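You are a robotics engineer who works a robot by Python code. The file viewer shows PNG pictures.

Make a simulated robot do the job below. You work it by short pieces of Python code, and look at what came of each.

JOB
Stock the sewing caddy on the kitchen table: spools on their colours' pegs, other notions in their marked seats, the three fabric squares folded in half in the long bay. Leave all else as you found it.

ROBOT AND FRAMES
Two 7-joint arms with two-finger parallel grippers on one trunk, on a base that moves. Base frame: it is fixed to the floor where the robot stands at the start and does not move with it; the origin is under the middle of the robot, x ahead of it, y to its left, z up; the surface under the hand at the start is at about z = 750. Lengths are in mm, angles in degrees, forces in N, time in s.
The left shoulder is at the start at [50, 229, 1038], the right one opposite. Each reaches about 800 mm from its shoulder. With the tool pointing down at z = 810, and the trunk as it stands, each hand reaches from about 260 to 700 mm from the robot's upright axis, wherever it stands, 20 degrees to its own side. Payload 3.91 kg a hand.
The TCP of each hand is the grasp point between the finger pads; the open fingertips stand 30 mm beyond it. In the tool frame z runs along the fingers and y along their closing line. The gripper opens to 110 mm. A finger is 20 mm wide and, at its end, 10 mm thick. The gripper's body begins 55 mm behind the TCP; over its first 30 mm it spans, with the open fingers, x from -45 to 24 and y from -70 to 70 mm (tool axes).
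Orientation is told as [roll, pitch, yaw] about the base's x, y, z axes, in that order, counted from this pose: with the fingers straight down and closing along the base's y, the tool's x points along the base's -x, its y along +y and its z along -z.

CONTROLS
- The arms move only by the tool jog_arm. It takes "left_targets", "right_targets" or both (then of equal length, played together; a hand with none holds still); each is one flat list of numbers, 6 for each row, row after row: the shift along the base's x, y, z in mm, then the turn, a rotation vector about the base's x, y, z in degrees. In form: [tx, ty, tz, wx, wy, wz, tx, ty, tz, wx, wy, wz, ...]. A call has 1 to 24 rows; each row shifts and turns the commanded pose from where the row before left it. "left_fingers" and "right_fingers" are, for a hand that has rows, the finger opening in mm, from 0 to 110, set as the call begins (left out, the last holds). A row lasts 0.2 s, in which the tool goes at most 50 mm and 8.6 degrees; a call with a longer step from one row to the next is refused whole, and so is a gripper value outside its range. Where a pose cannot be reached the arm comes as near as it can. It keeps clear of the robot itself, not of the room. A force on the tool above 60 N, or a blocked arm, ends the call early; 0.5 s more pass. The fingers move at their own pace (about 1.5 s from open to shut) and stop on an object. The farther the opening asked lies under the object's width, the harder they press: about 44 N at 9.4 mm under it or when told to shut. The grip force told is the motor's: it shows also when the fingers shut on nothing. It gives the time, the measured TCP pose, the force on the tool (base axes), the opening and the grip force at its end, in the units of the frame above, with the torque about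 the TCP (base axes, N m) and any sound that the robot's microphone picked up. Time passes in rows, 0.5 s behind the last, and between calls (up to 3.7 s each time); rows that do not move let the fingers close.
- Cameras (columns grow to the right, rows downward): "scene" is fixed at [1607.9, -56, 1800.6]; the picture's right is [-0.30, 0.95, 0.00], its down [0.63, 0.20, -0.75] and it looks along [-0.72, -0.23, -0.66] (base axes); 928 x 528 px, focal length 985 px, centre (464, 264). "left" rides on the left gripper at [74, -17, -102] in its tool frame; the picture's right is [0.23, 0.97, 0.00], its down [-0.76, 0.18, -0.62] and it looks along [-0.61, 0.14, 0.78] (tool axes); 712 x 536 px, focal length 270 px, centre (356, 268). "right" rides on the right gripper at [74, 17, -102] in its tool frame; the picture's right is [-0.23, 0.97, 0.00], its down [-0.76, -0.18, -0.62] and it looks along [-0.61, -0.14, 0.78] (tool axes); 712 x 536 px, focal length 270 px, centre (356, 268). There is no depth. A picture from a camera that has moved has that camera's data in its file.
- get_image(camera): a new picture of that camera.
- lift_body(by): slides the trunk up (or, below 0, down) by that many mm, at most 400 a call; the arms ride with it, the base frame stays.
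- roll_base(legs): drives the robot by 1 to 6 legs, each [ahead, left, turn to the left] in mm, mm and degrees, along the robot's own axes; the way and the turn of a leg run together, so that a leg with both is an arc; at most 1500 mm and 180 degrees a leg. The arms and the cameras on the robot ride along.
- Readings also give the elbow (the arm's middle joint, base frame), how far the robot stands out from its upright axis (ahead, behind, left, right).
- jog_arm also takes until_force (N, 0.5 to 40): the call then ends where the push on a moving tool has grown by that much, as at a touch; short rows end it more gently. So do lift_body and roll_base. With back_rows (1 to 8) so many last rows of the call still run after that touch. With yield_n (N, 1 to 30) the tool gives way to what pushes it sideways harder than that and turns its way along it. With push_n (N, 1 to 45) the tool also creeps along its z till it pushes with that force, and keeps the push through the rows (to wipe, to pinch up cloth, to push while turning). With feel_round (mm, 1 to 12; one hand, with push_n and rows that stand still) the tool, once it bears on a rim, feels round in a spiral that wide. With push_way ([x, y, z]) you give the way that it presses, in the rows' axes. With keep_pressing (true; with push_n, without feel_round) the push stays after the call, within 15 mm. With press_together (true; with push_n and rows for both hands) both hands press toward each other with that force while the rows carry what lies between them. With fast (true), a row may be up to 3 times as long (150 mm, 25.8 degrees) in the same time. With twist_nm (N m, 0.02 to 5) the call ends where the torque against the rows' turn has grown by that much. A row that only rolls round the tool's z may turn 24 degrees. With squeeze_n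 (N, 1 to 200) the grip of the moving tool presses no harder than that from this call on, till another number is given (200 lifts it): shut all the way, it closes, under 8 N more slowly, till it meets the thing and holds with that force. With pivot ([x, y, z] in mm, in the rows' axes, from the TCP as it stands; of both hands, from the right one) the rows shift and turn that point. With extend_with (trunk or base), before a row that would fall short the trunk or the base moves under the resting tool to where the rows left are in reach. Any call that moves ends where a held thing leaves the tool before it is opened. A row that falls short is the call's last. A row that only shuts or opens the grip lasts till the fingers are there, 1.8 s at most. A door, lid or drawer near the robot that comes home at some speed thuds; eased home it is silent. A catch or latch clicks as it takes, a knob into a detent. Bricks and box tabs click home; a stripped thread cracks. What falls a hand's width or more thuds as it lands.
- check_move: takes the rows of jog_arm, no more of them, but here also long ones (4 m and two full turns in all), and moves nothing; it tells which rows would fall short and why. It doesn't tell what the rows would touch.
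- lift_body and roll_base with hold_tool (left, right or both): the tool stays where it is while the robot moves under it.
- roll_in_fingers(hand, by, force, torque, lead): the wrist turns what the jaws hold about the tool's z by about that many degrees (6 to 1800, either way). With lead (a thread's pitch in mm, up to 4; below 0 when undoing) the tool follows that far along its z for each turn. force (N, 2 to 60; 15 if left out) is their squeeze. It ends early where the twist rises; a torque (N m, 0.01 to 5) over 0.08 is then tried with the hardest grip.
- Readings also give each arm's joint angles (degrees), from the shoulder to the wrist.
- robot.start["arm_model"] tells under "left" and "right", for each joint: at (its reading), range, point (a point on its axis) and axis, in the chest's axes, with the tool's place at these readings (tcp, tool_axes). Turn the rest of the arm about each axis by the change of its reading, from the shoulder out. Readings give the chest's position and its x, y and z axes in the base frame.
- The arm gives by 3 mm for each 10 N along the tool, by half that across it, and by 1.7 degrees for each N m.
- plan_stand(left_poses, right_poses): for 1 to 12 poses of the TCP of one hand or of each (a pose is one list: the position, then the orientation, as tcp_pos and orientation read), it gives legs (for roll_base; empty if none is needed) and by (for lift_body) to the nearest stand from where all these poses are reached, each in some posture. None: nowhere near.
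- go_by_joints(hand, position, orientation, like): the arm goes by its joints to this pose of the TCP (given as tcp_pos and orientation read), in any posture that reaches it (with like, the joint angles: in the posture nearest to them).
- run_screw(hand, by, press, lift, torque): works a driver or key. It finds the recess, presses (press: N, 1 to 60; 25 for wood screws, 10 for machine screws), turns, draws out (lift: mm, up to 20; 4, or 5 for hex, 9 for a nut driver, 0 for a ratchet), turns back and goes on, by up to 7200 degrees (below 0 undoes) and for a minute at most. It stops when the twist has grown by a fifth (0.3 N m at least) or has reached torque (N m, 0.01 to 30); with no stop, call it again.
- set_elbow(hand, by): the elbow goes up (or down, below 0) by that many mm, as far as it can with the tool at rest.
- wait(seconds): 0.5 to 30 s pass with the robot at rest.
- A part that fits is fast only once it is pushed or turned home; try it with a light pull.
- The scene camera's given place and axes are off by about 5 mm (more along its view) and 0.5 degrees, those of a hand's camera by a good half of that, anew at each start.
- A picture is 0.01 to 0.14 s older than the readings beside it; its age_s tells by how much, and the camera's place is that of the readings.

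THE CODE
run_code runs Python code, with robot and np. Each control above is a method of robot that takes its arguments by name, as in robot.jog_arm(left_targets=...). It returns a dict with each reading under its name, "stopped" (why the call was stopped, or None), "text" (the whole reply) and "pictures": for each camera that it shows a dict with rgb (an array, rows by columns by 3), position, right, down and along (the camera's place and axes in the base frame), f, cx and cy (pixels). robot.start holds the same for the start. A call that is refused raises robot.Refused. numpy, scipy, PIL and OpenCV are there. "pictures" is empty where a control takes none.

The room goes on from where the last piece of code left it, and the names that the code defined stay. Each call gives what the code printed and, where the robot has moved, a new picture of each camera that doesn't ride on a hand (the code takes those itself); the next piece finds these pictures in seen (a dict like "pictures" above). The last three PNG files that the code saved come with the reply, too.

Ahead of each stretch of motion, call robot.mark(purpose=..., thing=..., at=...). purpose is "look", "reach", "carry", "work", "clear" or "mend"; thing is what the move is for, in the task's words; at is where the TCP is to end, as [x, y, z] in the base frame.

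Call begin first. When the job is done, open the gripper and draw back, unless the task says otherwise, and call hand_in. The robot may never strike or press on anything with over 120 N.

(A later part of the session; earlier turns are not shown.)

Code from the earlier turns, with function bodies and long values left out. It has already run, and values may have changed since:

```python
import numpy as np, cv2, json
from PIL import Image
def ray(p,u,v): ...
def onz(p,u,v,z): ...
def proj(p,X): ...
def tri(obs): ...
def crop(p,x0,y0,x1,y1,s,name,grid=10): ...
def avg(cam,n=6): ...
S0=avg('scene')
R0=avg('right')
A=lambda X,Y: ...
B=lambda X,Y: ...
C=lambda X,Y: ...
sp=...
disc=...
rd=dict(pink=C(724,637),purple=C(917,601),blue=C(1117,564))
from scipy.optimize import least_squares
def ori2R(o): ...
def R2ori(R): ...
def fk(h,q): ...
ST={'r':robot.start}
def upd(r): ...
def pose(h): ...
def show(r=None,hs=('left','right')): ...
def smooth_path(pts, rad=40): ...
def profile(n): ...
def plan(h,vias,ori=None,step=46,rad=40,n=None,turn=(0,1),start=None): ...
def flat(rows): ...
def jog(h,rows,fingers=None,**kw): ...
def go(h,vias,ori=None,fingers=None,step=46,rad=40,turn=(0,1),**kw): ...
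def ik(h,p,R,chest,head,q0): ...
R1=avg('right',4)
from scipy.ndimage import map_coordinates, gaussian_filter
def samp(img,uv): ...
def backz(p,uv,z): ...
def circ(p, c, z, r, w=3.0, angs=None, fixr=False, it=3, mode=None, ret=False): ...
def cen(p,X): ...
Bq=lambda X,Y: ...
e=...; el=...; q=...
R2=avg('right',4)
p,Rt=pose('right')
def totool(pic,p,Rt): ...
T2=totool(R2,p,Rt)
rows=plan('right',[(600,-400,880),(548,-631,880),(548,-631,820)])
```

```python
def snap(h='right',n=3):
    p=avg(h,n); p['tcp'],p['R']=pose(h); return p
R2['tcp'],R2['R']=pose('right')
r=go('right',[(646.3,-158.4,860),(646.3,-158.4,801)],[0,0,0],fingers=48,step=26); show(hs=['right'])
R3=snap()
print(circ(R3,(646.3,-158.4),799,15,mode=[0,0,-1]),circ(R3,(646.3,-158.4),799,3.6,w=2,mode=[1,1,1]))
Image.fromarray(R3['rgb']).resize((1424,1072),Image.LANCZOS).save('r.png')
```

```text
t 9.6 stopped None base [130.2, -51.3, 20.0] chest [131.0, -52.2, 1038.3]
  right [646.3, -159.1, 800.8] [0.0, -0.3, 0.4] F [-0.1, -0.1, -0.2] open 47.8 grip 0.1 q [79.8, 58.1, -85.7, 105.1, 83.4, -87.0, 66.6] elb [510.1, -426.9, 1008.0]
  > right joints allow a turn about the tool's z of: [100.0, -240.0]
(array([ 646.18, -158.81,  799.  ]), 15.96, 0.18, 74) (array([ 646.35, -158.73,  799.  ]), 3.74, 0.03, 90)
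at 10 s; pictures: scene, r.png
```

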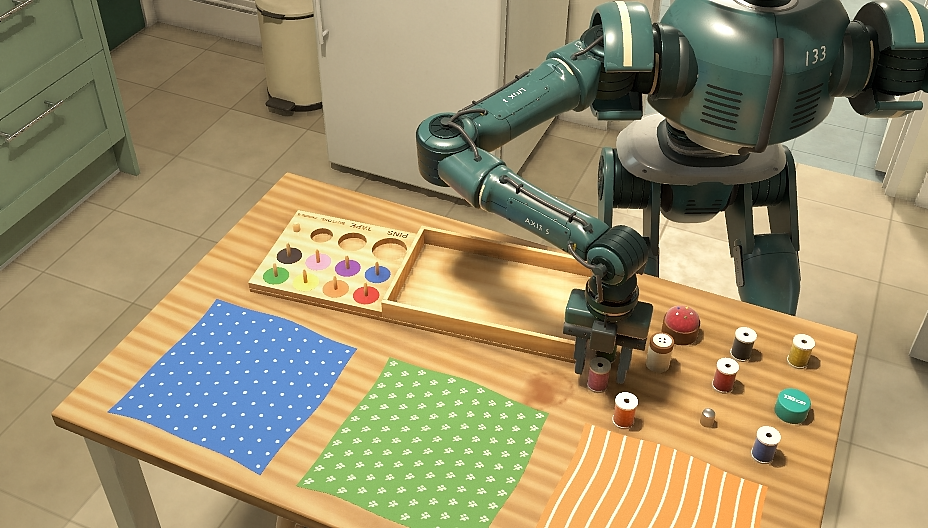

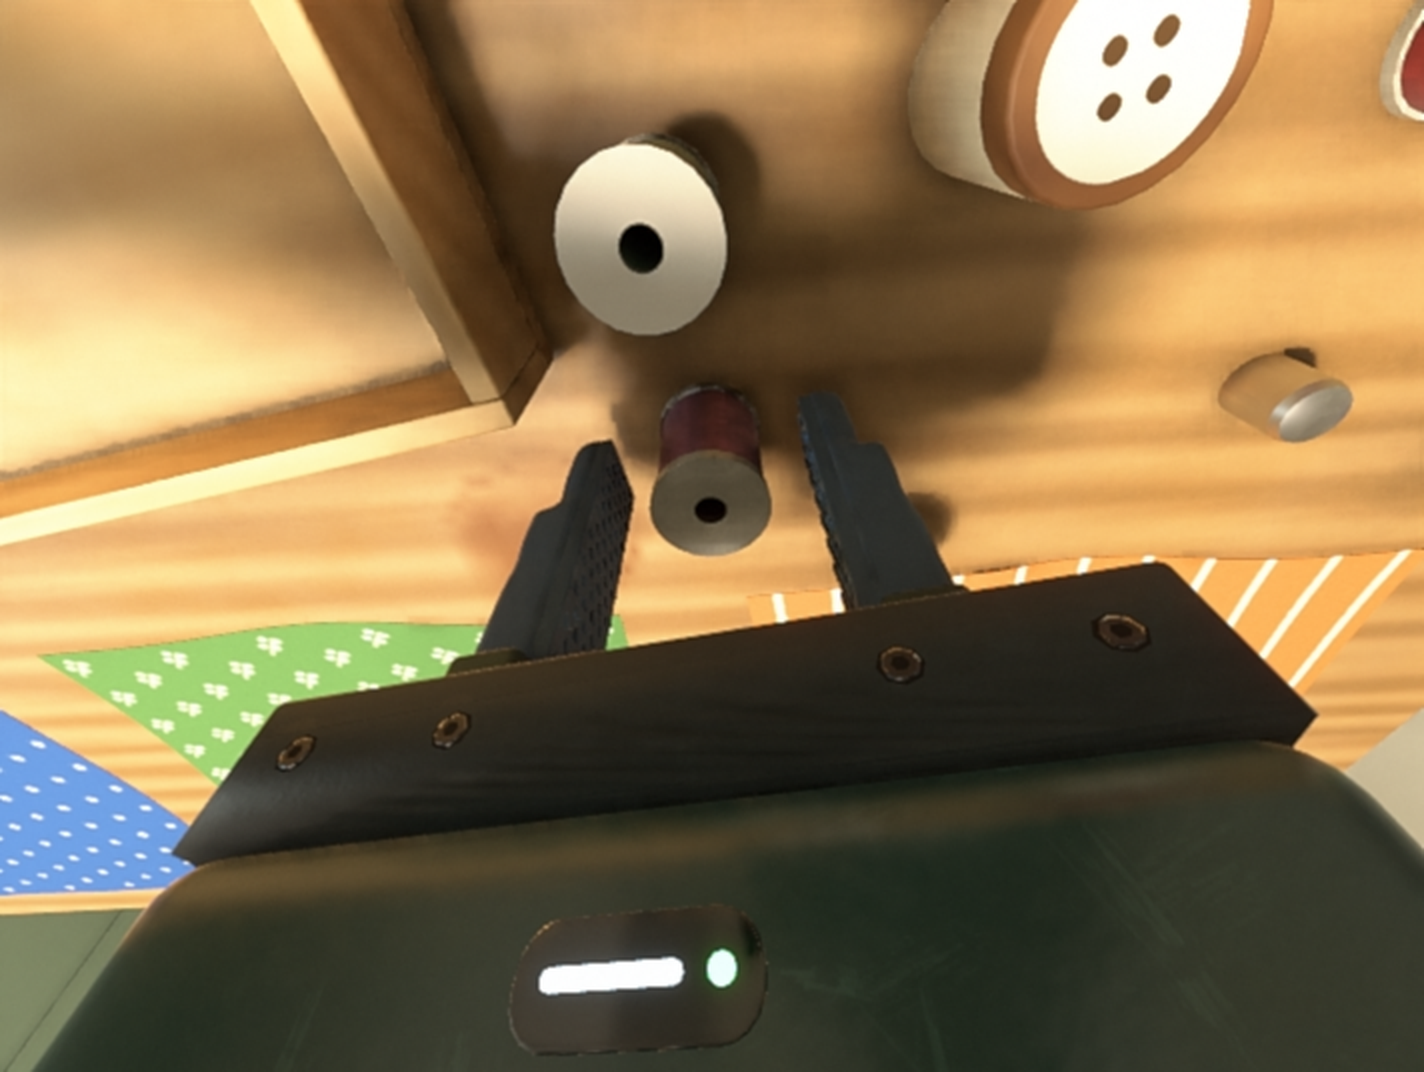

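```python
g3=circ(R3,onz(R3,641/2,248/2,799),799,15,mode=[0,0,-1]); g2=circ(R2,(588,-158),799,15,mode=[0,0,-1]); print(g3,g2,tri([cen(R3,g3[0]),cen(R2,g2[0])]))
print(tri([cen(R3,[646.35,-158.73,799]),cen(R2,[648.16,-159.09,794])]))
print('buttons',tri([(R2,900/2,76/2),(R3,1138/2,69/2)]),'corner',tri([(R2,571/2,296/2),(R3,514/2,425/2)]),'fab',tri([(R2,193/2,521/2),(R3,38/2,656/2)]))
r=jog('right',np.zeros((1,6)),fingers=0,squeeze_n=15); show(hs=['right'])
R4=snap()
print(circ(R4,(646.3,-158.4),799,15,mode=[0,0,-1]),circ(R4,(646.3,-158.4),799,3.6,w=2,mode=[1,1,1]))
crop(R4,290,170,430,300,8,'a.png')
```

```text
(array([ 588.89, -158.1 ,  799.  ]), 14.83, 0.03, 90) (array([ 588.34, -157.83,  799.  ]), 14.97, 0.05, 83) (array([ 587.95, -157.18,  804.85]), [np.float64(0.014146565314526838), np.float64(0.01414656531441705)])
(array([ 646.41, -158.62,  798.93]), [np.float64(0.11207786946567233), np.float64(0.11207786946569825)])
buttons (array([581.28, -83.32, 804.71]), [np.float64(0.35038798912195185), np.float64(0.3503879891219561)]) corner (array([ 614.64, -194.04,  800.18]), [np.float64(0.08030685718533792), np.float64(0.08030685718514409)]) fab (array([ 685.12, -453.53,  759.59]), [np.float64(0.4538278322904597), np.float64(0.45382783229057083)])
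t 11.7 stopped None base [130.2, -51.3, 20.0] chest [130.9, -52.2, 1038.3]
  right [646.3, -159.0, 800.9] [0.0, -0.3, 0.4] F [-0.1, -0.2, -0.3] open 28.3 grip 13.3 q [79.8, 58.1, -85.7, 105.1, 83.4, -87.0, 66.6] elb [510.1, -426.9, 1008.0]
  > right joints allow a turn about the tool's z of: [100.0, -240.0]
(array([ 646.05, -157.76,  799.  ]), 16.1, 0.24, 50) (array([ 646.21, -157.63,  799.  ]), 3.75, 0.03, 90)
at 12 s; pictures: scene, a.png
```

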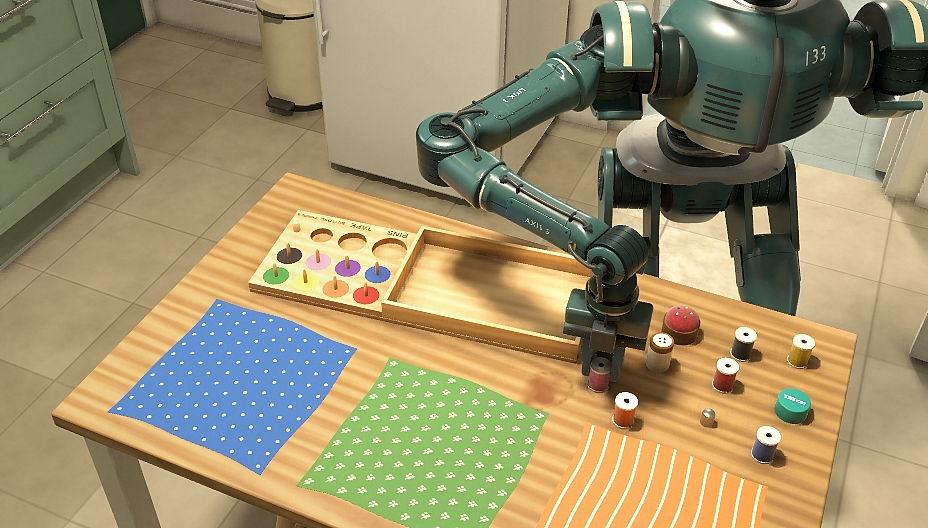

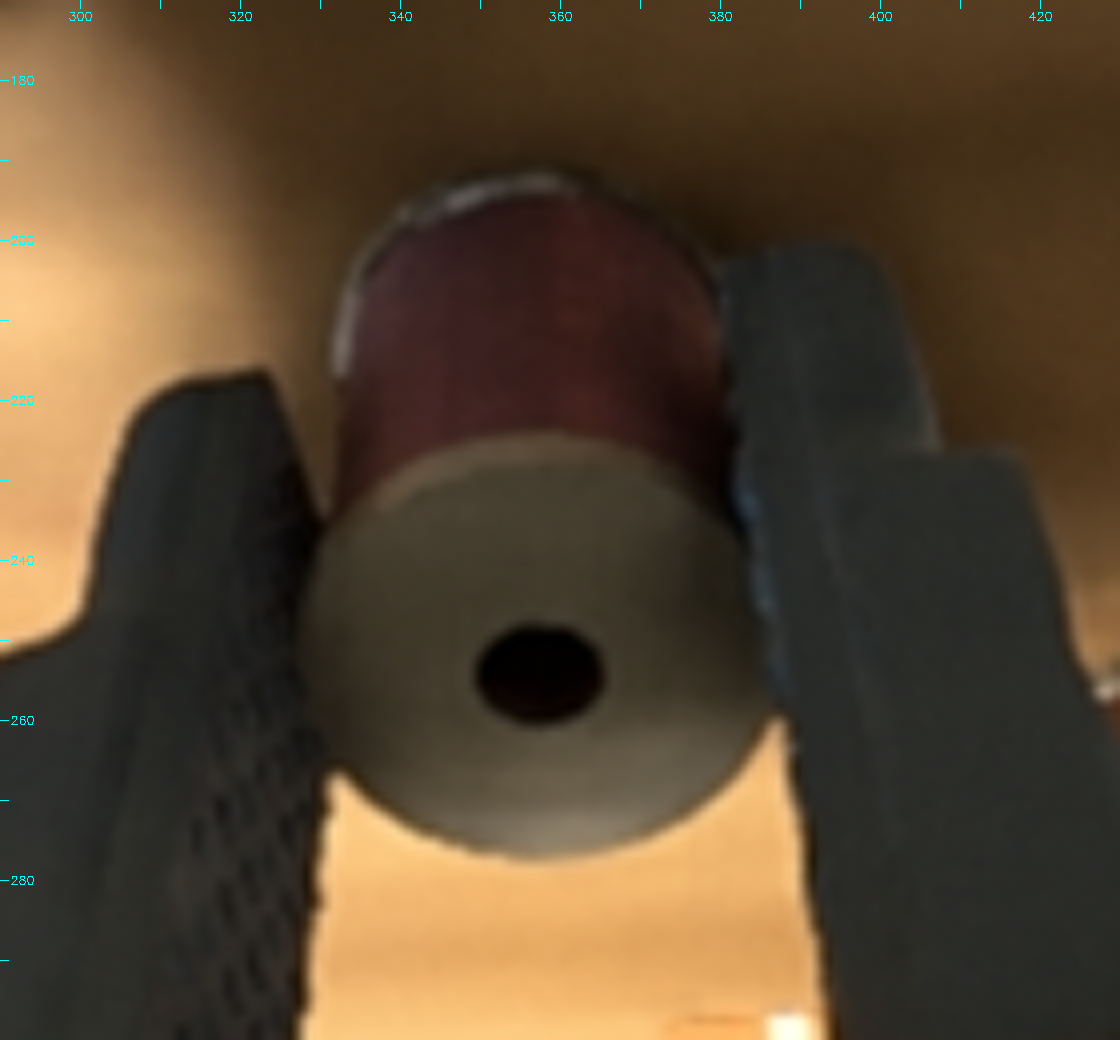

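```python
for z in [752,755,758,761]: print(z,np.linalg.norm(onz(R4,355.5,191.5,z)[:2]-[646.2,-157.6]))
robot.mark(purpose='carry',thing='pink spool to the pink peg',at=[548,-632,823])
r=go('right',[(646.3,-159,880),(548,-632,892)],[0,0,0]); show(hs=['right'])
R5=snap()
Image.fromarray(R5['rgb']).resize((1424,1072),Image.LANCZOS).save('r.png')
```

```text
752 11.515024069098715
755 12.784777255945476
758 14.055232108521798
761 15.326214135681507
t 14.9 stopped None base [130.2, -51.3, 20.0] chest [130.9, -52.2, 1038.6]
  right [547.3, -631.9, 891.8] [-0.1, 0.0, 0.0] F [-0.1, 0.0, -0.2] open 28.3 grip 12.8 q [88.4, 113.5, -81.5, 83.5, 89.8, -97.0, -9.9] elb [257.1, -561.1, 1044.9]
  > right joints allow a turn about the tool's z of: [180.0, -160.0]
at 15 s; pictures: scene, r.png
```

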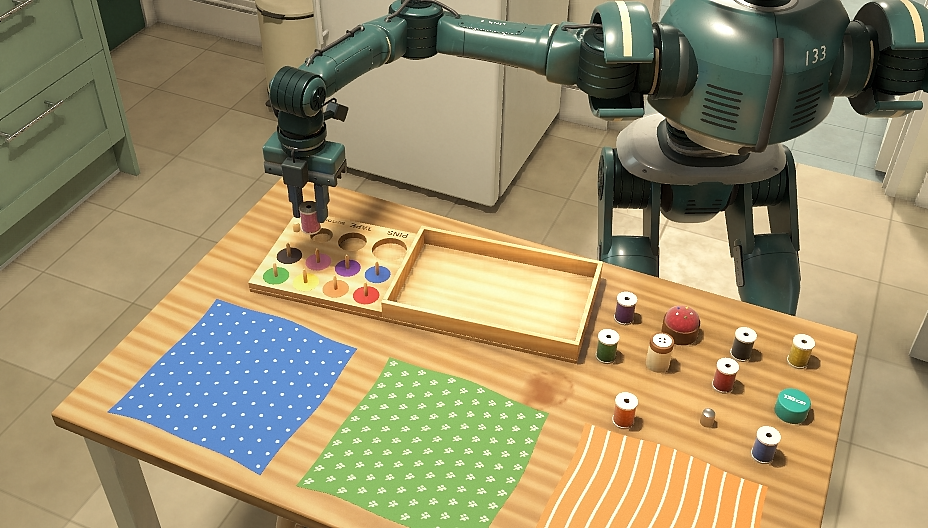

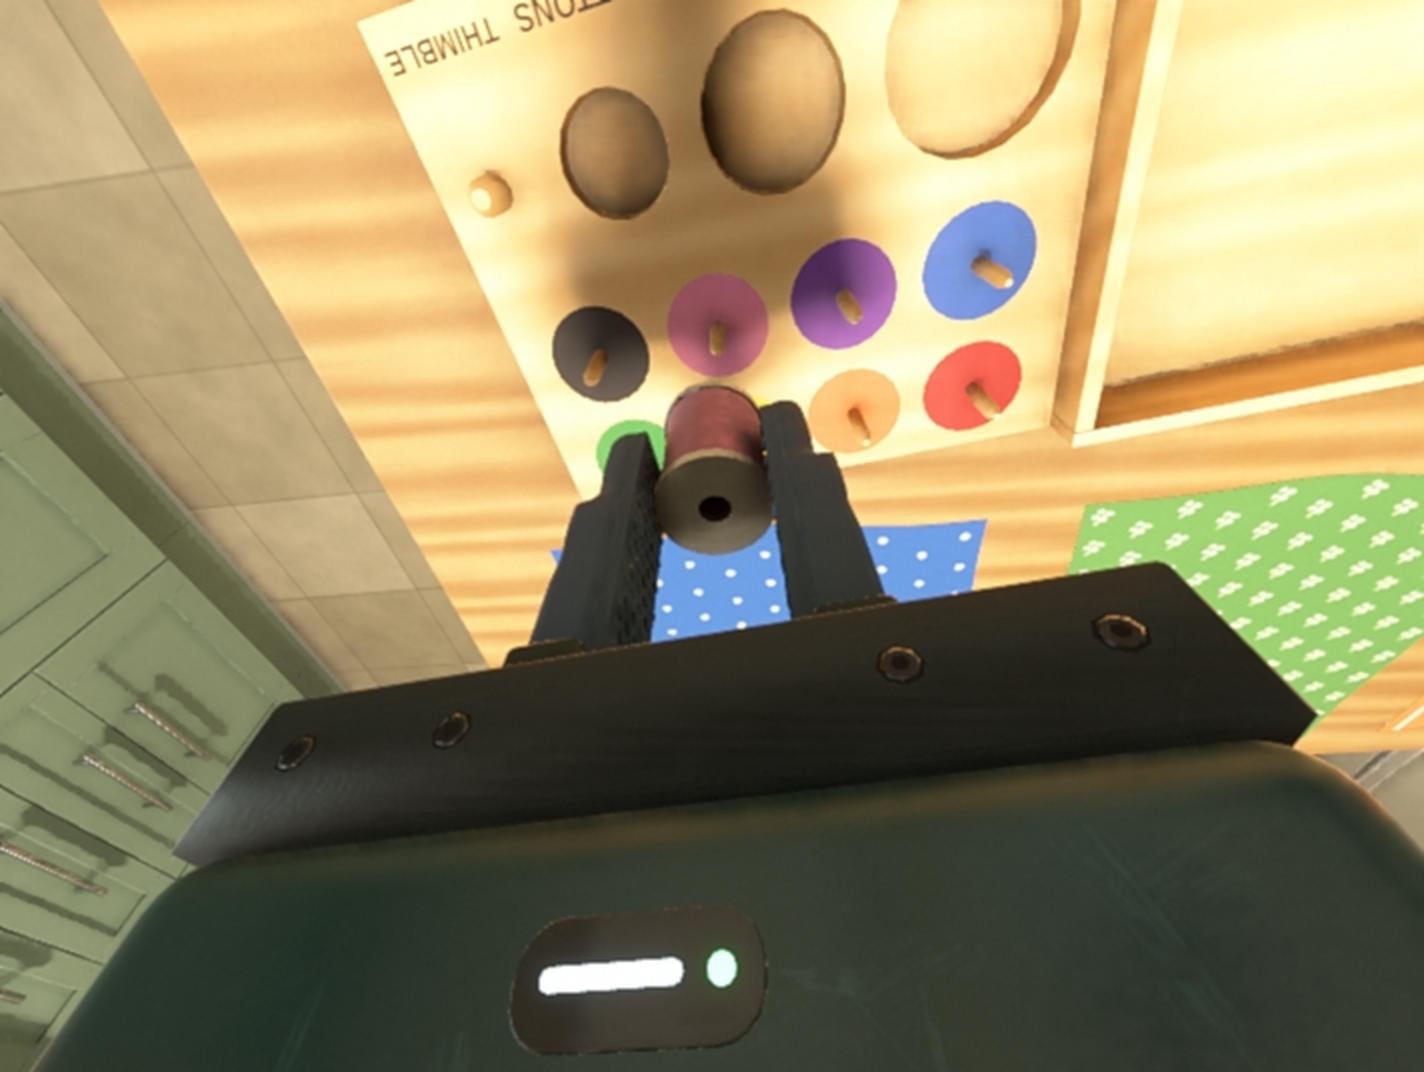

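```python
D5={}
for k,uv in dict(black=(602,353),pink=(718,325),purple=(844,294),blue=(980,260),orange=(855,410),red=(973,386)).items():
    f=circ(R5,onz(R5,uv[0]/2,uv[1]/2,780),780,20,w=2.5); D5[k]=f[0]; print(k,f)
print([np.linalg.norm(D5[a]-D5[b]).round(2) for a,b in [('black','pink'),('pink','purple'),('purple','blue'),('orange','red'),('purple','orange'),('blue','red')]])
for k,uv,rr in [('buttons',(616,153),19),('tape',(775,102),26),('pins',(985,45),31)]:
    print(k,circ(R5,onz(R5,uv[0]/2,uv[1]/2,780),780,rr,w=3))
print('thimble',onz(R5,483/2,197/2,794),onz(R5,495/2,192/2,780))
def inhand(P,c0=(0,1.4,-2.0)):
    c=P['tcp']+np.array(c0); f=circ(P,c[:2],c[2],3.75,w=2,mode=[1,1,1]); return f[0]-P['tcp'],f[1:]
print(inhand(R5))
for k,uv in dict(pink=(716,350),blue=(1008,281),purple=(855,319),black=(591,381),red=(995,413),orange=(866,440)).items():
    print(k,[onz(R5,uv[0]/2,uv[1]/2,z)[:2]-D5[k][:2] for z in (803,806,809)])
crop(R5,220,60,540,240,5,'a.png')
```

```text
black (array([ 540.68, -675.97,  780.  ]), 19.41, 0.07, 90)
pink (array([ 540.2 , -627.71,  780.  ]), 19.66, 0.06, 90)
purple (array([ 539.76, -579.34,  780.  ]), 19.59, 0.07, 90)
blue (array([ 539.33, -530.68,  780.  ]), 19.61, 0.07, 90)
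orange (array([ 588.38, -578.76,  780.  ]), 19.68, 0.11, 75)
red (array([ 587.92, -530.01,  780.  ]), 19.58, 0.11, 87)
[np.float64(48.27), np.float64(48.37), np.float64(48.66), np.float64(48.74), np.float64(48.63), np.float64(48.59)]
buttons (array([ 479.44, -648.73,  780.  ]), 17.68, 0.09, 90)
tape (array([ 478.94, -596.38,  780.  ]), 22.47, 0.12, 90)
pins (array([ 478.01, -534.58,  780.  ]), 27.64, 0.09, 49)
thimble [ 479.41 -690.51  794.  ] [ 479.42 -691.18  780.  ]
(array([ 0.01,  1.06, -2.  ]), (3.77, 0.03, 90))
pink [array([ 0.15, -0.95]), array([-0.9 , -0.72]), array([-1.94, -0.5 ])]
blue [array([0.41, 0.83]), array([-0.63, -0.49]), array([-1.66, -1.82])]
purple [array([ 0.91, -0.41]), array([-0.14, -0.95]), array([-1.19, -1.49])]
black [array([ 0.49, -0.22]), array([-0.57,  0.75]), array([-1.63,  1.71])]
red [array([0.19, 0.35]), array([-1.6 , -0.98]), array([-3.39, -2.3 ])]
orange [array([0.38, 0.25]), array([-1.42, -0.31]), array([-3.22, -0.87])]
at 15 s; pictures: a.png
```

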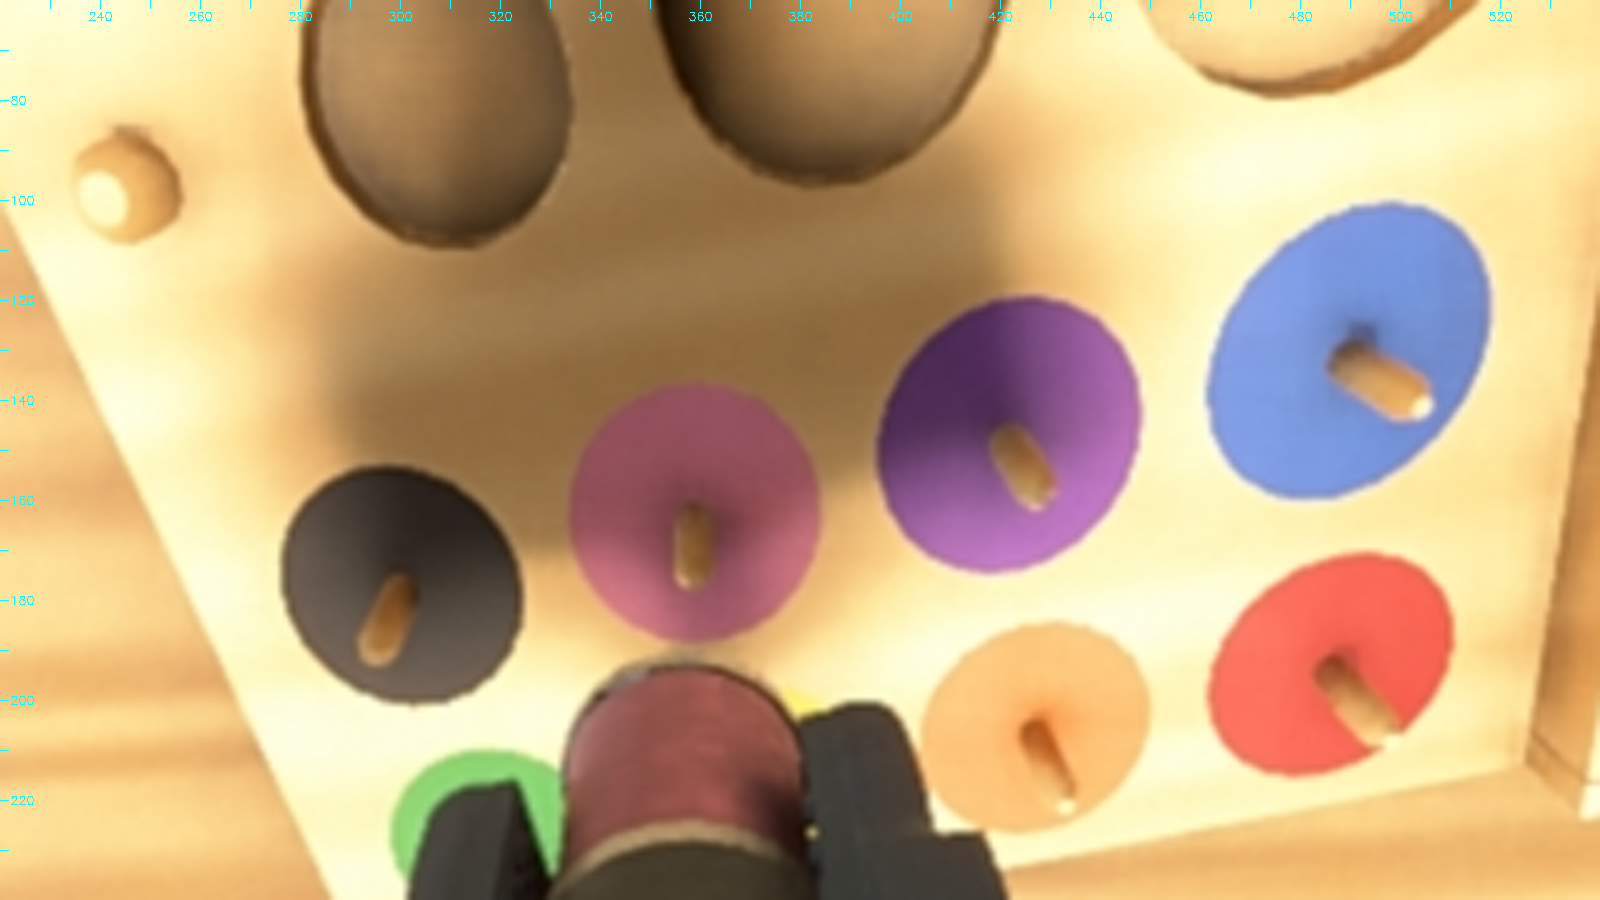

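```python
r=go('right',[(542.2,-629.2,848)],[0,0,0],step=20); show(hs=['right'])
R6=snap()
def rescale(P,X,z): return P['position']+(np.array(X)-P['position'])*(z-P['position'][2])/(X[2]-P['position'][2])
D6={}
for k in ['black','pink','purple','blue','red']:
    c=rescale(R5,D5[k],773.5); f=circ(R6,c,773.5,20.2,w=2.5); D6[k]=f[0]; print(k,c,f,tri([cen(R5,D5[k]),cen(R6,f[0])])[0])
print([np.linalg.norm(D6[a]-D6[b]).round(2) for a,b in [('black','pink'),('pink','purple'),('purple','blue'),('blue','red')]])
print(inhand(R6))
crop(R6,220,100,540,280,5,'a.png')
```

```text
t 16.1 stopped None base [130.2, -51.3, 20.0] chest [130.9, -52.2, 1038.7]
  right [542.5, -628.7, 847.9] [-0.2, 0.0, -0.1] F [-0.2, -0.1, -0.1] open 28.3 grip 13.3 q [87.5, 115.0, -89.1, 85.9, 91.0, -88.6, -8.9] elb [249.0, -560.9, 1044.0]
  > right joints allow a turn about the tool's z of: [180.0, -160.0]
black [ 542.71 -677.84  773.5 ] (array([ 542.31, -677.84,  773.5 ]), 20.0, 0.05, 78) [ 543.33 -678.6   771.23]
pink [ 542.22 -628.11  773.5 ] (array([ 541.8 , -628.25,  773.5 ]), 20.19, 0.1, 64) [ 543.13 -628.44  770.39]
purple [ 541.76 -578.28  773.5 ] (array([ 541.57, -578.36,  773.5 ]), 20.22, 0.06, 90) [ 542.31 -578.01  771.69]
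blue [ 541.32 -528.14  773.5 ] (array([ 541.23, -528.24,  773.5 ]), 20.28, 0.09, 89) [ 541.59 -527.81  772.61]
red [ 591.38 -527.46  773.5 ] (array([ 591.31, -527.68,  773.5 ]), 20.26, 0.09, 84) [ 591.81 -527.24  772.73]
[np.float64(49.59), np.float64(49.89), np.float64(50.12), np.float64(50.09)]
(array([-0.11,  1.51, -2.  ]), (3.78, 0.04, 90))
at 16 s; pictures: scene, a.png
```

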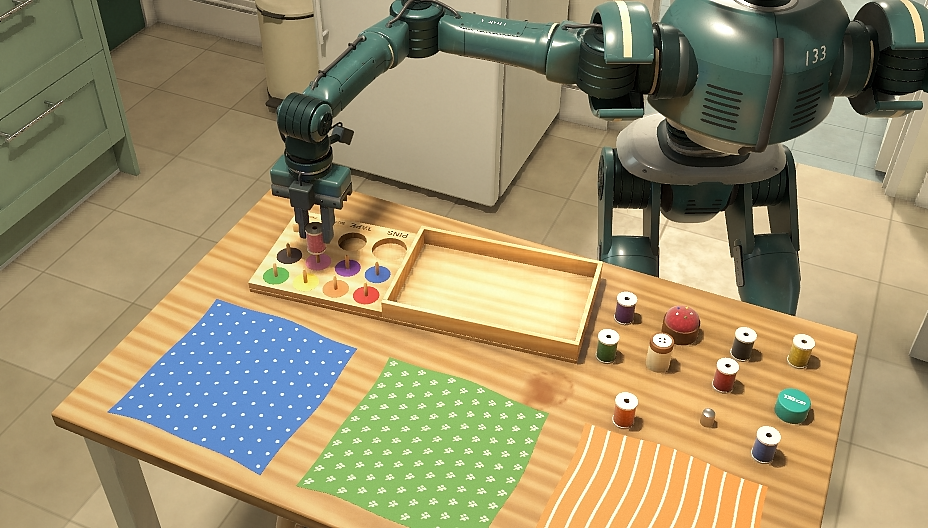

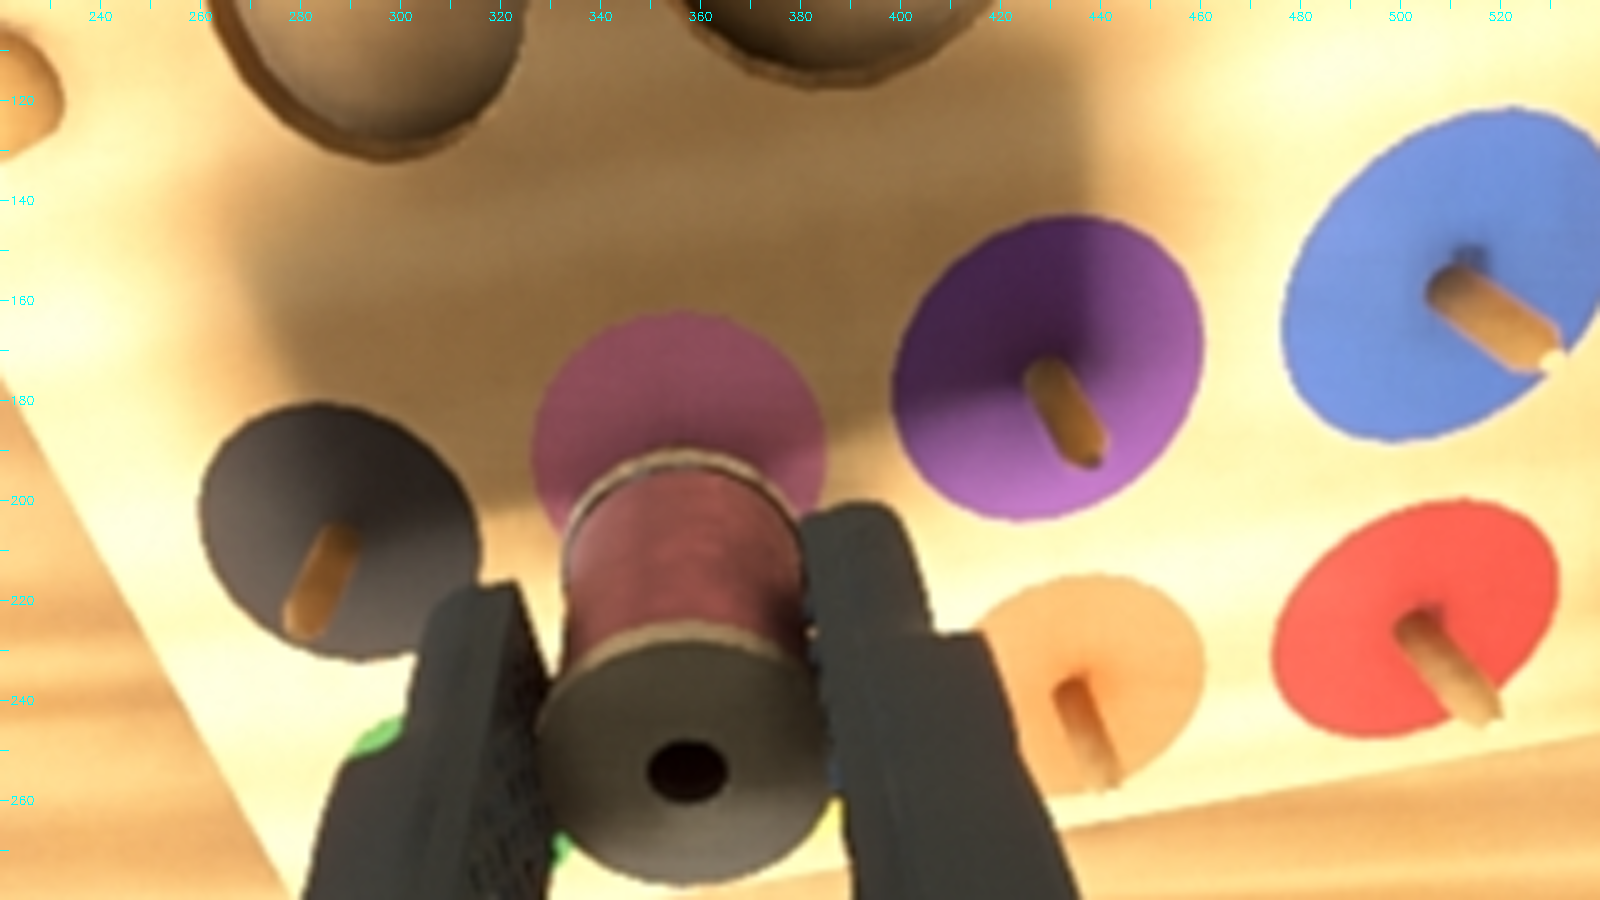

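```python
rows=np.array([[-0.3,-1.0,-6,0,0,0]]+[[0,0,-5,0,0,0]]*6+[[0,0,-2,0,0,0]]*1)
r=jog('right',rows,until_force=4); show(hs=['right'])
R7=snap(); print(inhand(R7)); print(circ(R7,D6['purple'],773.5,20.2,w=2.5))
crop(R7,220,120,540,300,5,'a.png')
```

```text
t 18.2 stopped stopped in row 8 (right hand): the force on the tool changed by as much as was asked; the commanded pose now lies on the row's line, as far along as the tool got base [130.2, -51.3, 20.0] chest [130.9, -52.2, 1038.6]
  right [542.1, -630.0, 818.8] [-0.2, 0.0, -0.2] F [-0.4, 0.2, 0.3] open 28.3 grip 13.2 q [86.7, 114.6, -94.0, 85.4, 91.7, -83.1, -9.2] elb [250.9, -560.9, 1044.0]
  > right joints allow a turn about the tool's z of: [180.0, -160.0]
  > stopped in row 8 (right hand): the force on the tool changed by as much as was asked; the commanded pose now lies on the row's line, as far along as the tool got
(array([-0.01,  1.17, -2.  ]), (3.8, 0.03, 90))
(array([ 541.67, -578.66,  773.5 ]), 20.27, 0.06, 90)
at 18 s; pictures: scene, a.png
```

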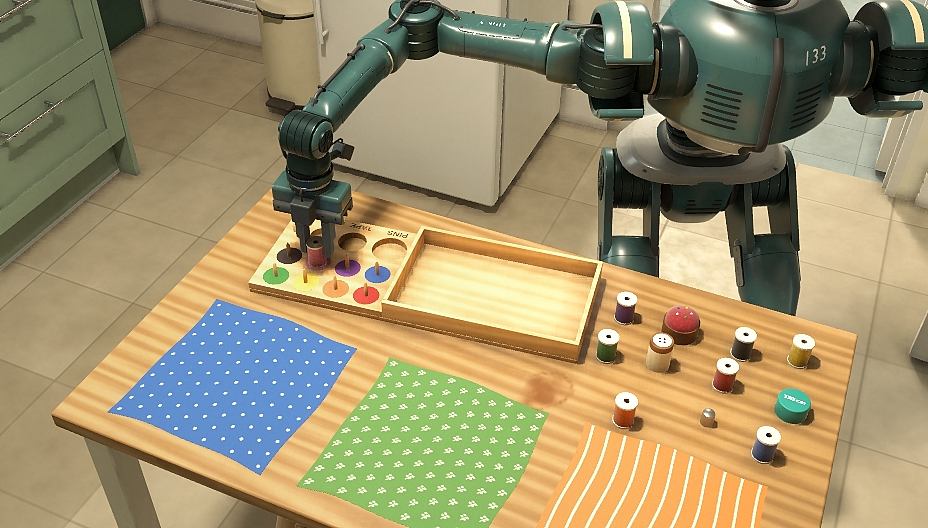

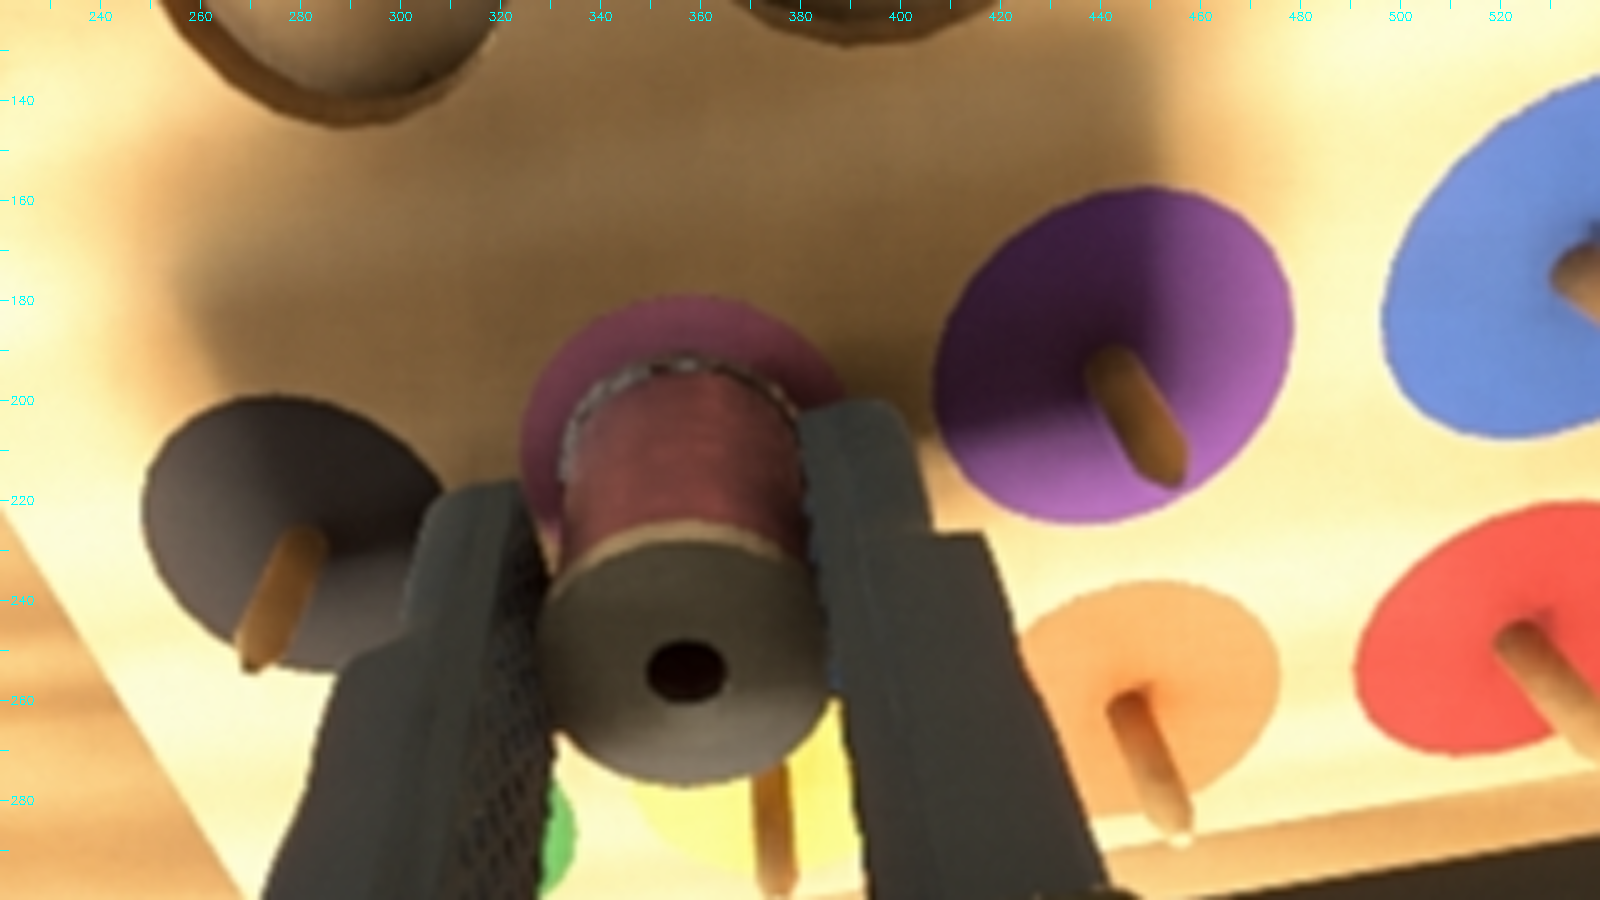

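```python
T=totool(R7,R7['tcp'],R7['R'])
def onx(p,u,v,x):
    d=ray(p,u,v); return p['position']+d*(x-p['position'][0])/d[0]
F=lambda X,Y:(220+X/5,120+Y/5)
for n,xy in dict(r_tip_in=(800,410),r_tip_out=(895,402),r_step_in=(935,532),r_step_out=(983,535),l_tip_in=(520,482),l_tip_out=(432,497),l_step_in=(402,640),l_step_out=(342,662)).items():
    print(n,onx(T,*F(*xy),10),onx(T,*F(*xy),12))
T3=totool(R3,R3['tcp'],R3['R'])
print('tip corners by two openings')
for a,b in [((501,465),(611,441)),((925,371),(797,400))]:
    X2=onx(T2,a[0]/2,a[1]/2,10); X3=onx(T3,b[0]/2,b[1]/2,10); print(X2,X3,(X2-X3))
```

```text
r_tip_in [10.   15.98 31.95] [12.   16.03 27.71]
r_tip_out [10.   25.82 29.11] [12.   25.56 24.96]
r_step_in [10.   26.01  2.08] [12.   25.75 -1.22]
r_step_out [10.   29.89  0.05] [12.   29.5  -3.19]
l_tip_in [ 10.   -14.99  28.91] [ 12.   -13.97  24.77]
l_tip_out [ 10.   -25.18  29.77] [ 12.   -23.84  25.61]
l_step_in [ 10.   -23.85   1.53] [ 12.   -22.55  -1.75]
l_step_out [ 10.   -29.45  -0.25] [ 12.   -27.97  -3.47]
tip corners by two openings
[ 10.   -58.02  28.08] [ 10.   -25.32  28.8 ] [  0.   -32.7   -0.72]
[10.   58.42 30.33] [10.   25.82 29.59] [ 0.   32.59  0.75]
at 18 s; pictures: none, as the robot has not moved
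```

```python
PEG={'black':(542.3,-678.1),'pink':(541.8,-628.3),'purple':(541.5,-578.4),'blue':(541.1,-528.3),'green':(592.4,-677.7),'yellow':(592.0,-627.7),'orange':(591.6,-577.7),'red':(591.2,-527.7)}
ZB=773.5
def release(thing,op=40):
    p,_=pose('right'); robot.mark(purpose='clear',thing=thing,at=[float(p[0]),float(p[1]),870.0])
    r=jog('right',np.zeros((1,6)),fingers=op); return r
def reach(thing,xy,z,op=None,zt=876,ori=(0,0,0),zg=801):
    p,_=pose('right'); robot.mark(purpose='reach',thing=thing,at=[float(xy[0]),float(xy[1]),float(zg)])
    r=go('right',[(p[0],p[1],zt+8),(xy[0],xy[1],zt+8),(xy[0],xy[1],z)],list(ori),fingers=op,rad=32,turn=(0.15,0.85)); show(hs=['right']); return r
def spoolfit(P,xy,z=799):
    a=circ(P,xy,z,15,mode=[0,0,-1],w=4); 
    # dark hole: darkest spot near the guess
    g=np.arange(-8,8.1,0.5); X=np.stack(np.meshgrid(xy[0]+g,xy[1]+g,indexing='ij'),-1); X=np.concatenate([X,np.full(X.shape[:2]+(1,),z)],-1)
    v=gaussian_filter(samp(P['rgb'].astype(float),proj(P,X)).sum(-1),4); i=np.unravel_index(v.argmin(),v.shape)
    b=circ(P,X[i],z,3.75,w=2,mode=[1,1,1]); print('flange',a,'hole',b); return b[0]
release('pink spool')
reach('green spool',(588.7,-159.2),846)
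P=snap(); c=spoolfit(P,(588.7,-158.1))
Image.fromarray(P['rgb']).resize((1424,1072),Image.LANCZOS).save('r.png')
```

```text
t 22.1 stopped None base [130.2, -51.3, 20.0] chest [131.0, -52.2, 1039.2]
  right [588.1, -159.1, 845.8] [0.1, 0.1, -0.2] F [-0.2, -0.2, 0.1] open 40.3 grip 0.0 q [83.0, 62.6, -82.4, 118.9, 87.9, -92.6, 76.3] elb [497.0, -446.1, 1022.1]
  > right joints allow a turn about the tool's z of: [90.0, -240.0]
flange (array([ 587.35, -158.41,  799.  ]), 15.23, 0.33, 59) hole (array([ 587.65, -157.91,  799.  ]), 3.62, 0.03, 90)
at 22 s; pictures: scene, r.png
```

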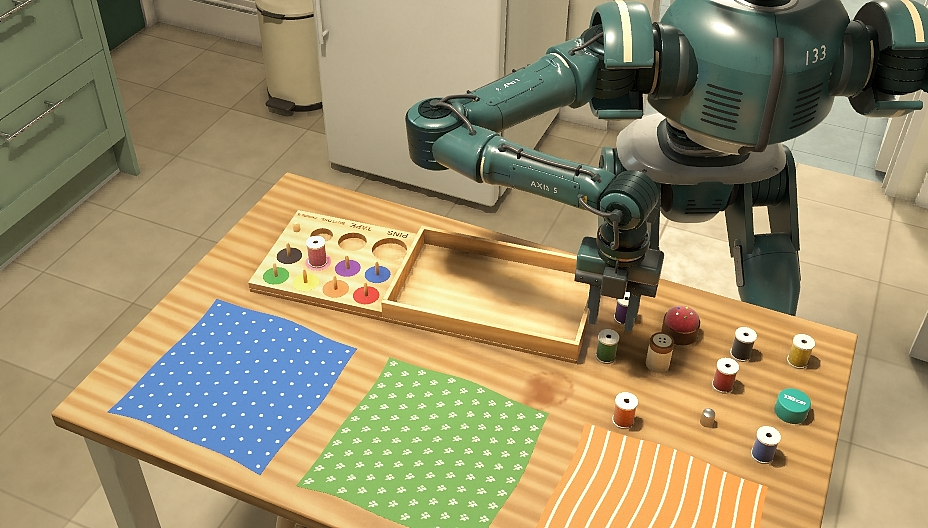

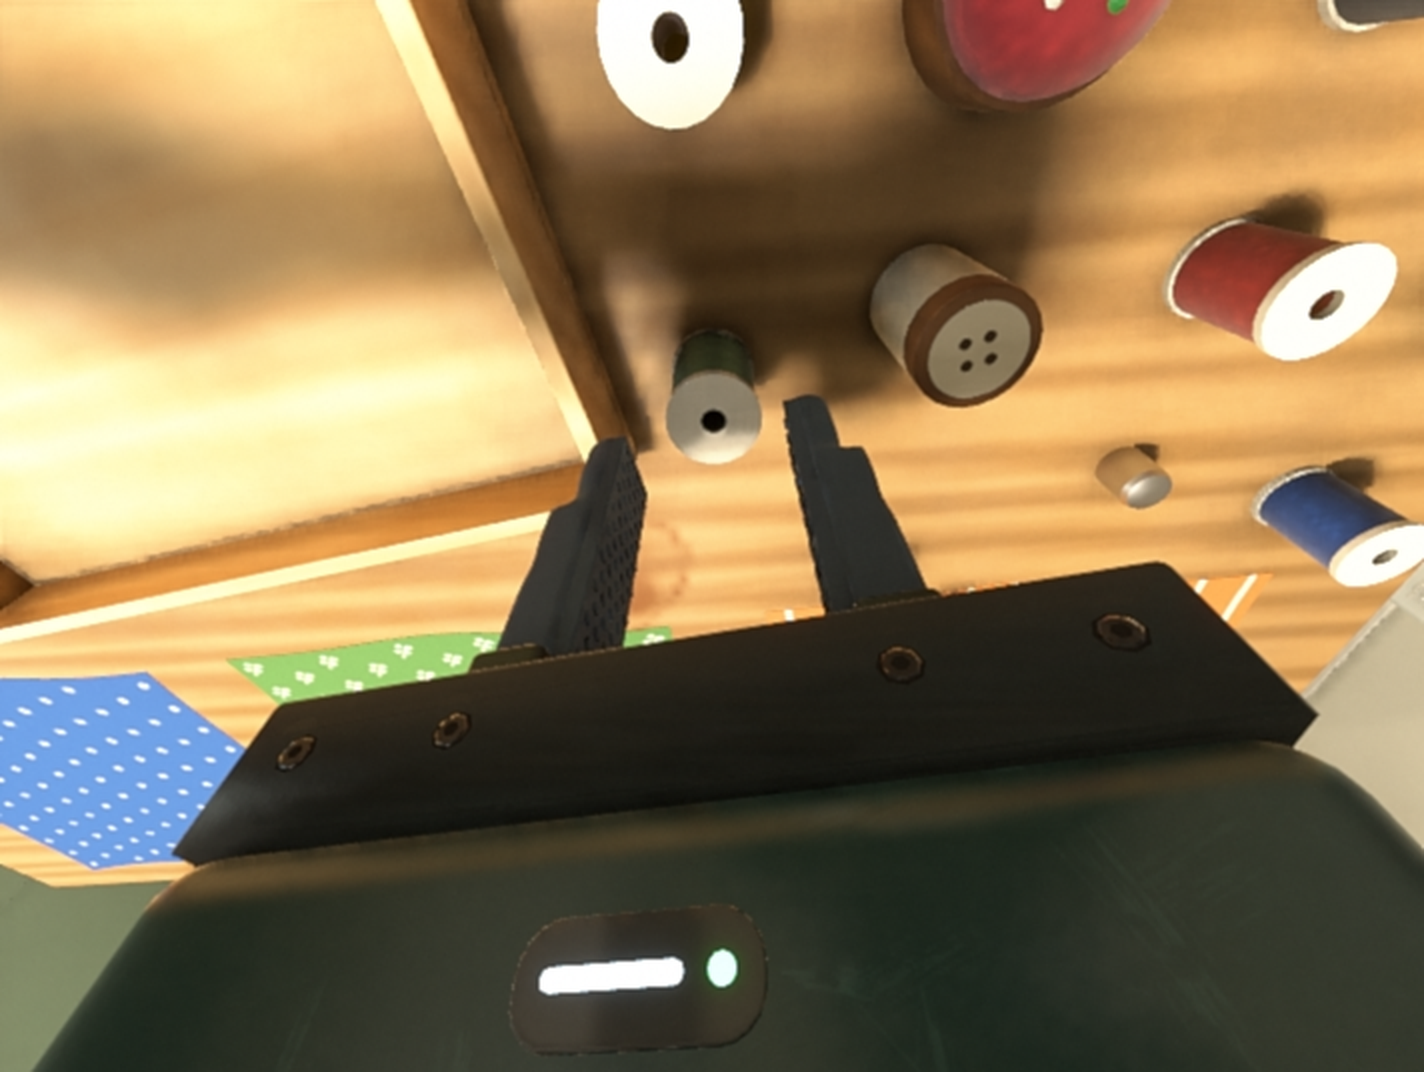

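```python
SP={}
SP['purple']=spoolfit(P,onz(P,670/2,37/2,798)[:2],798); SP['red']=spoolfit(P,onz(P,1326/2,304/2,798)[:2],798); P_green=P
def grasp(xy,z=800.5,sq=15):
    p,_=pose('right')
    if p[2]-z>3: r=go('right',[(xy[0],xy[1],z+(p[2]-z)*0.6),(xy[0],xy[1],z)],[0,0,0],step=22,rad=10)
    r=jog('right',np.zeros((1,6)),fingers=0,squeeze_n=sq); show(hs=['right']); return r
def carry(thing,xy,z,zt=878,zend=818,ori=(0,0,0)):
    p,_=pose('right'); robot.mark(purpose='carry',thing=thing,at=[float(xy[0]),float(xy[1]),float(zend)])
    r=go('right',[(p[0],p[1],zt+8),(xy[0],xy[1],zt+8),(xy[0],xy[1],z)],list(ori),rad=32,turn=(0.15,0.85)); show(hs=['right']); return r
def pegfit(P,k):
    ih=inhand(P); f=circ(P,PEG[k],ZB,20.2,w=2.5,angs=np.arange(100,261,3),fixr=True); f2=circ(P,PEG[k],ZB,20.2,w=2.5,angs=np.arange(100,261,3))
    d=f[0][:2]-(P['tcp'][:2]+ih[0][:2]); print('in hand',ih,'disc',f,f2,'shift',d)
    for j in PEG:
        if j!=k and j not in DONE and np.linalg.norm(np.array(PEG[j])-PEG[k])<75: print('  ',j,circ(P,PEG[j],ZB,20.2,w=2.5),PEG[j])
    crop(P,220,100,540,300,4,'a.png',0); return d
DONE=['pink']
grasp((588.5,-159.2))
P=snap(); ih=inhand(P); print(ih)
carry('green spool to the green peg',np.array(PEG['green'])-ih[0][:2],850)
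P=snap(); d=pegfit(P,'green')
```

```text
flange (array([ 501.85, -147.19,  798.  ]), 15.06, 0.03, 55) hole (array([ 501.91, -147.21,  798.  ]), 3.84, 0.02, 90)
flange (array([592.66,   9.13, 798.  ]), 14.91, 0.05, 83) hole (array([592.67,   9.21, 798.  ]), 3.73, 0.07, 90)
t 24.5 stopped None base [130.2, -51.3, 20.0] chest [131.0, -52.2, 1039.2]
  right [588.9, -159.4, 800.9] [0.1, 0.0, 0.4] F [-0.4, -0.1, -0.1] open 29.0 grip 12.9 q [77.7, 62.3, -84.9, 118.0, 82.3, -87.5, 75.2] elb [496.0, -444.9, 1006.0]
  > right joints allow a turn about the tool's z of: [90.0, -240.0]
(array([-1.39,  1.13, -2.  ]), (3.74, 0.03, 90))
t 28.1 stopped None base [130.2, -51.3, 20.0] chest [131.0, -52.2, 1038.8]
  right [594.0, -678.8, 849.2] [-0.1, -0.2, -0.1] F [-0.3, 0.0, -0.2] open 29.0 grip 13.3 q [84.4, 102.0, -86.4, 61.4, 91.9, -88.7, -20.5] elb [319.1, -553.8, 1044.0]
  > right joints allow a turn about the tool's z of: [190.0, -150.0]
in hand (array([-1.52,  1.11, -2.  ]), (3.76, 0.04, 90)) disc (array([ 592.82, -679.24,  773.5 ]), 20.2, 0.05, 54) (array([ 592.99, -679.25,  773.5 ]), 20.34, 0.04, 54) shift [ 0.34 -1.55]
   black (array([ 542.77, -679.75,  773.5 ]), 20.29, 0.05, 90) (542.3, -678.1)
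   yellow (array([ 592.53, -628.99,  773.5 ]), 20.39, 0.09, 88) (592.0, -627.7)
at 28 s; pictures: scene, a.png
```

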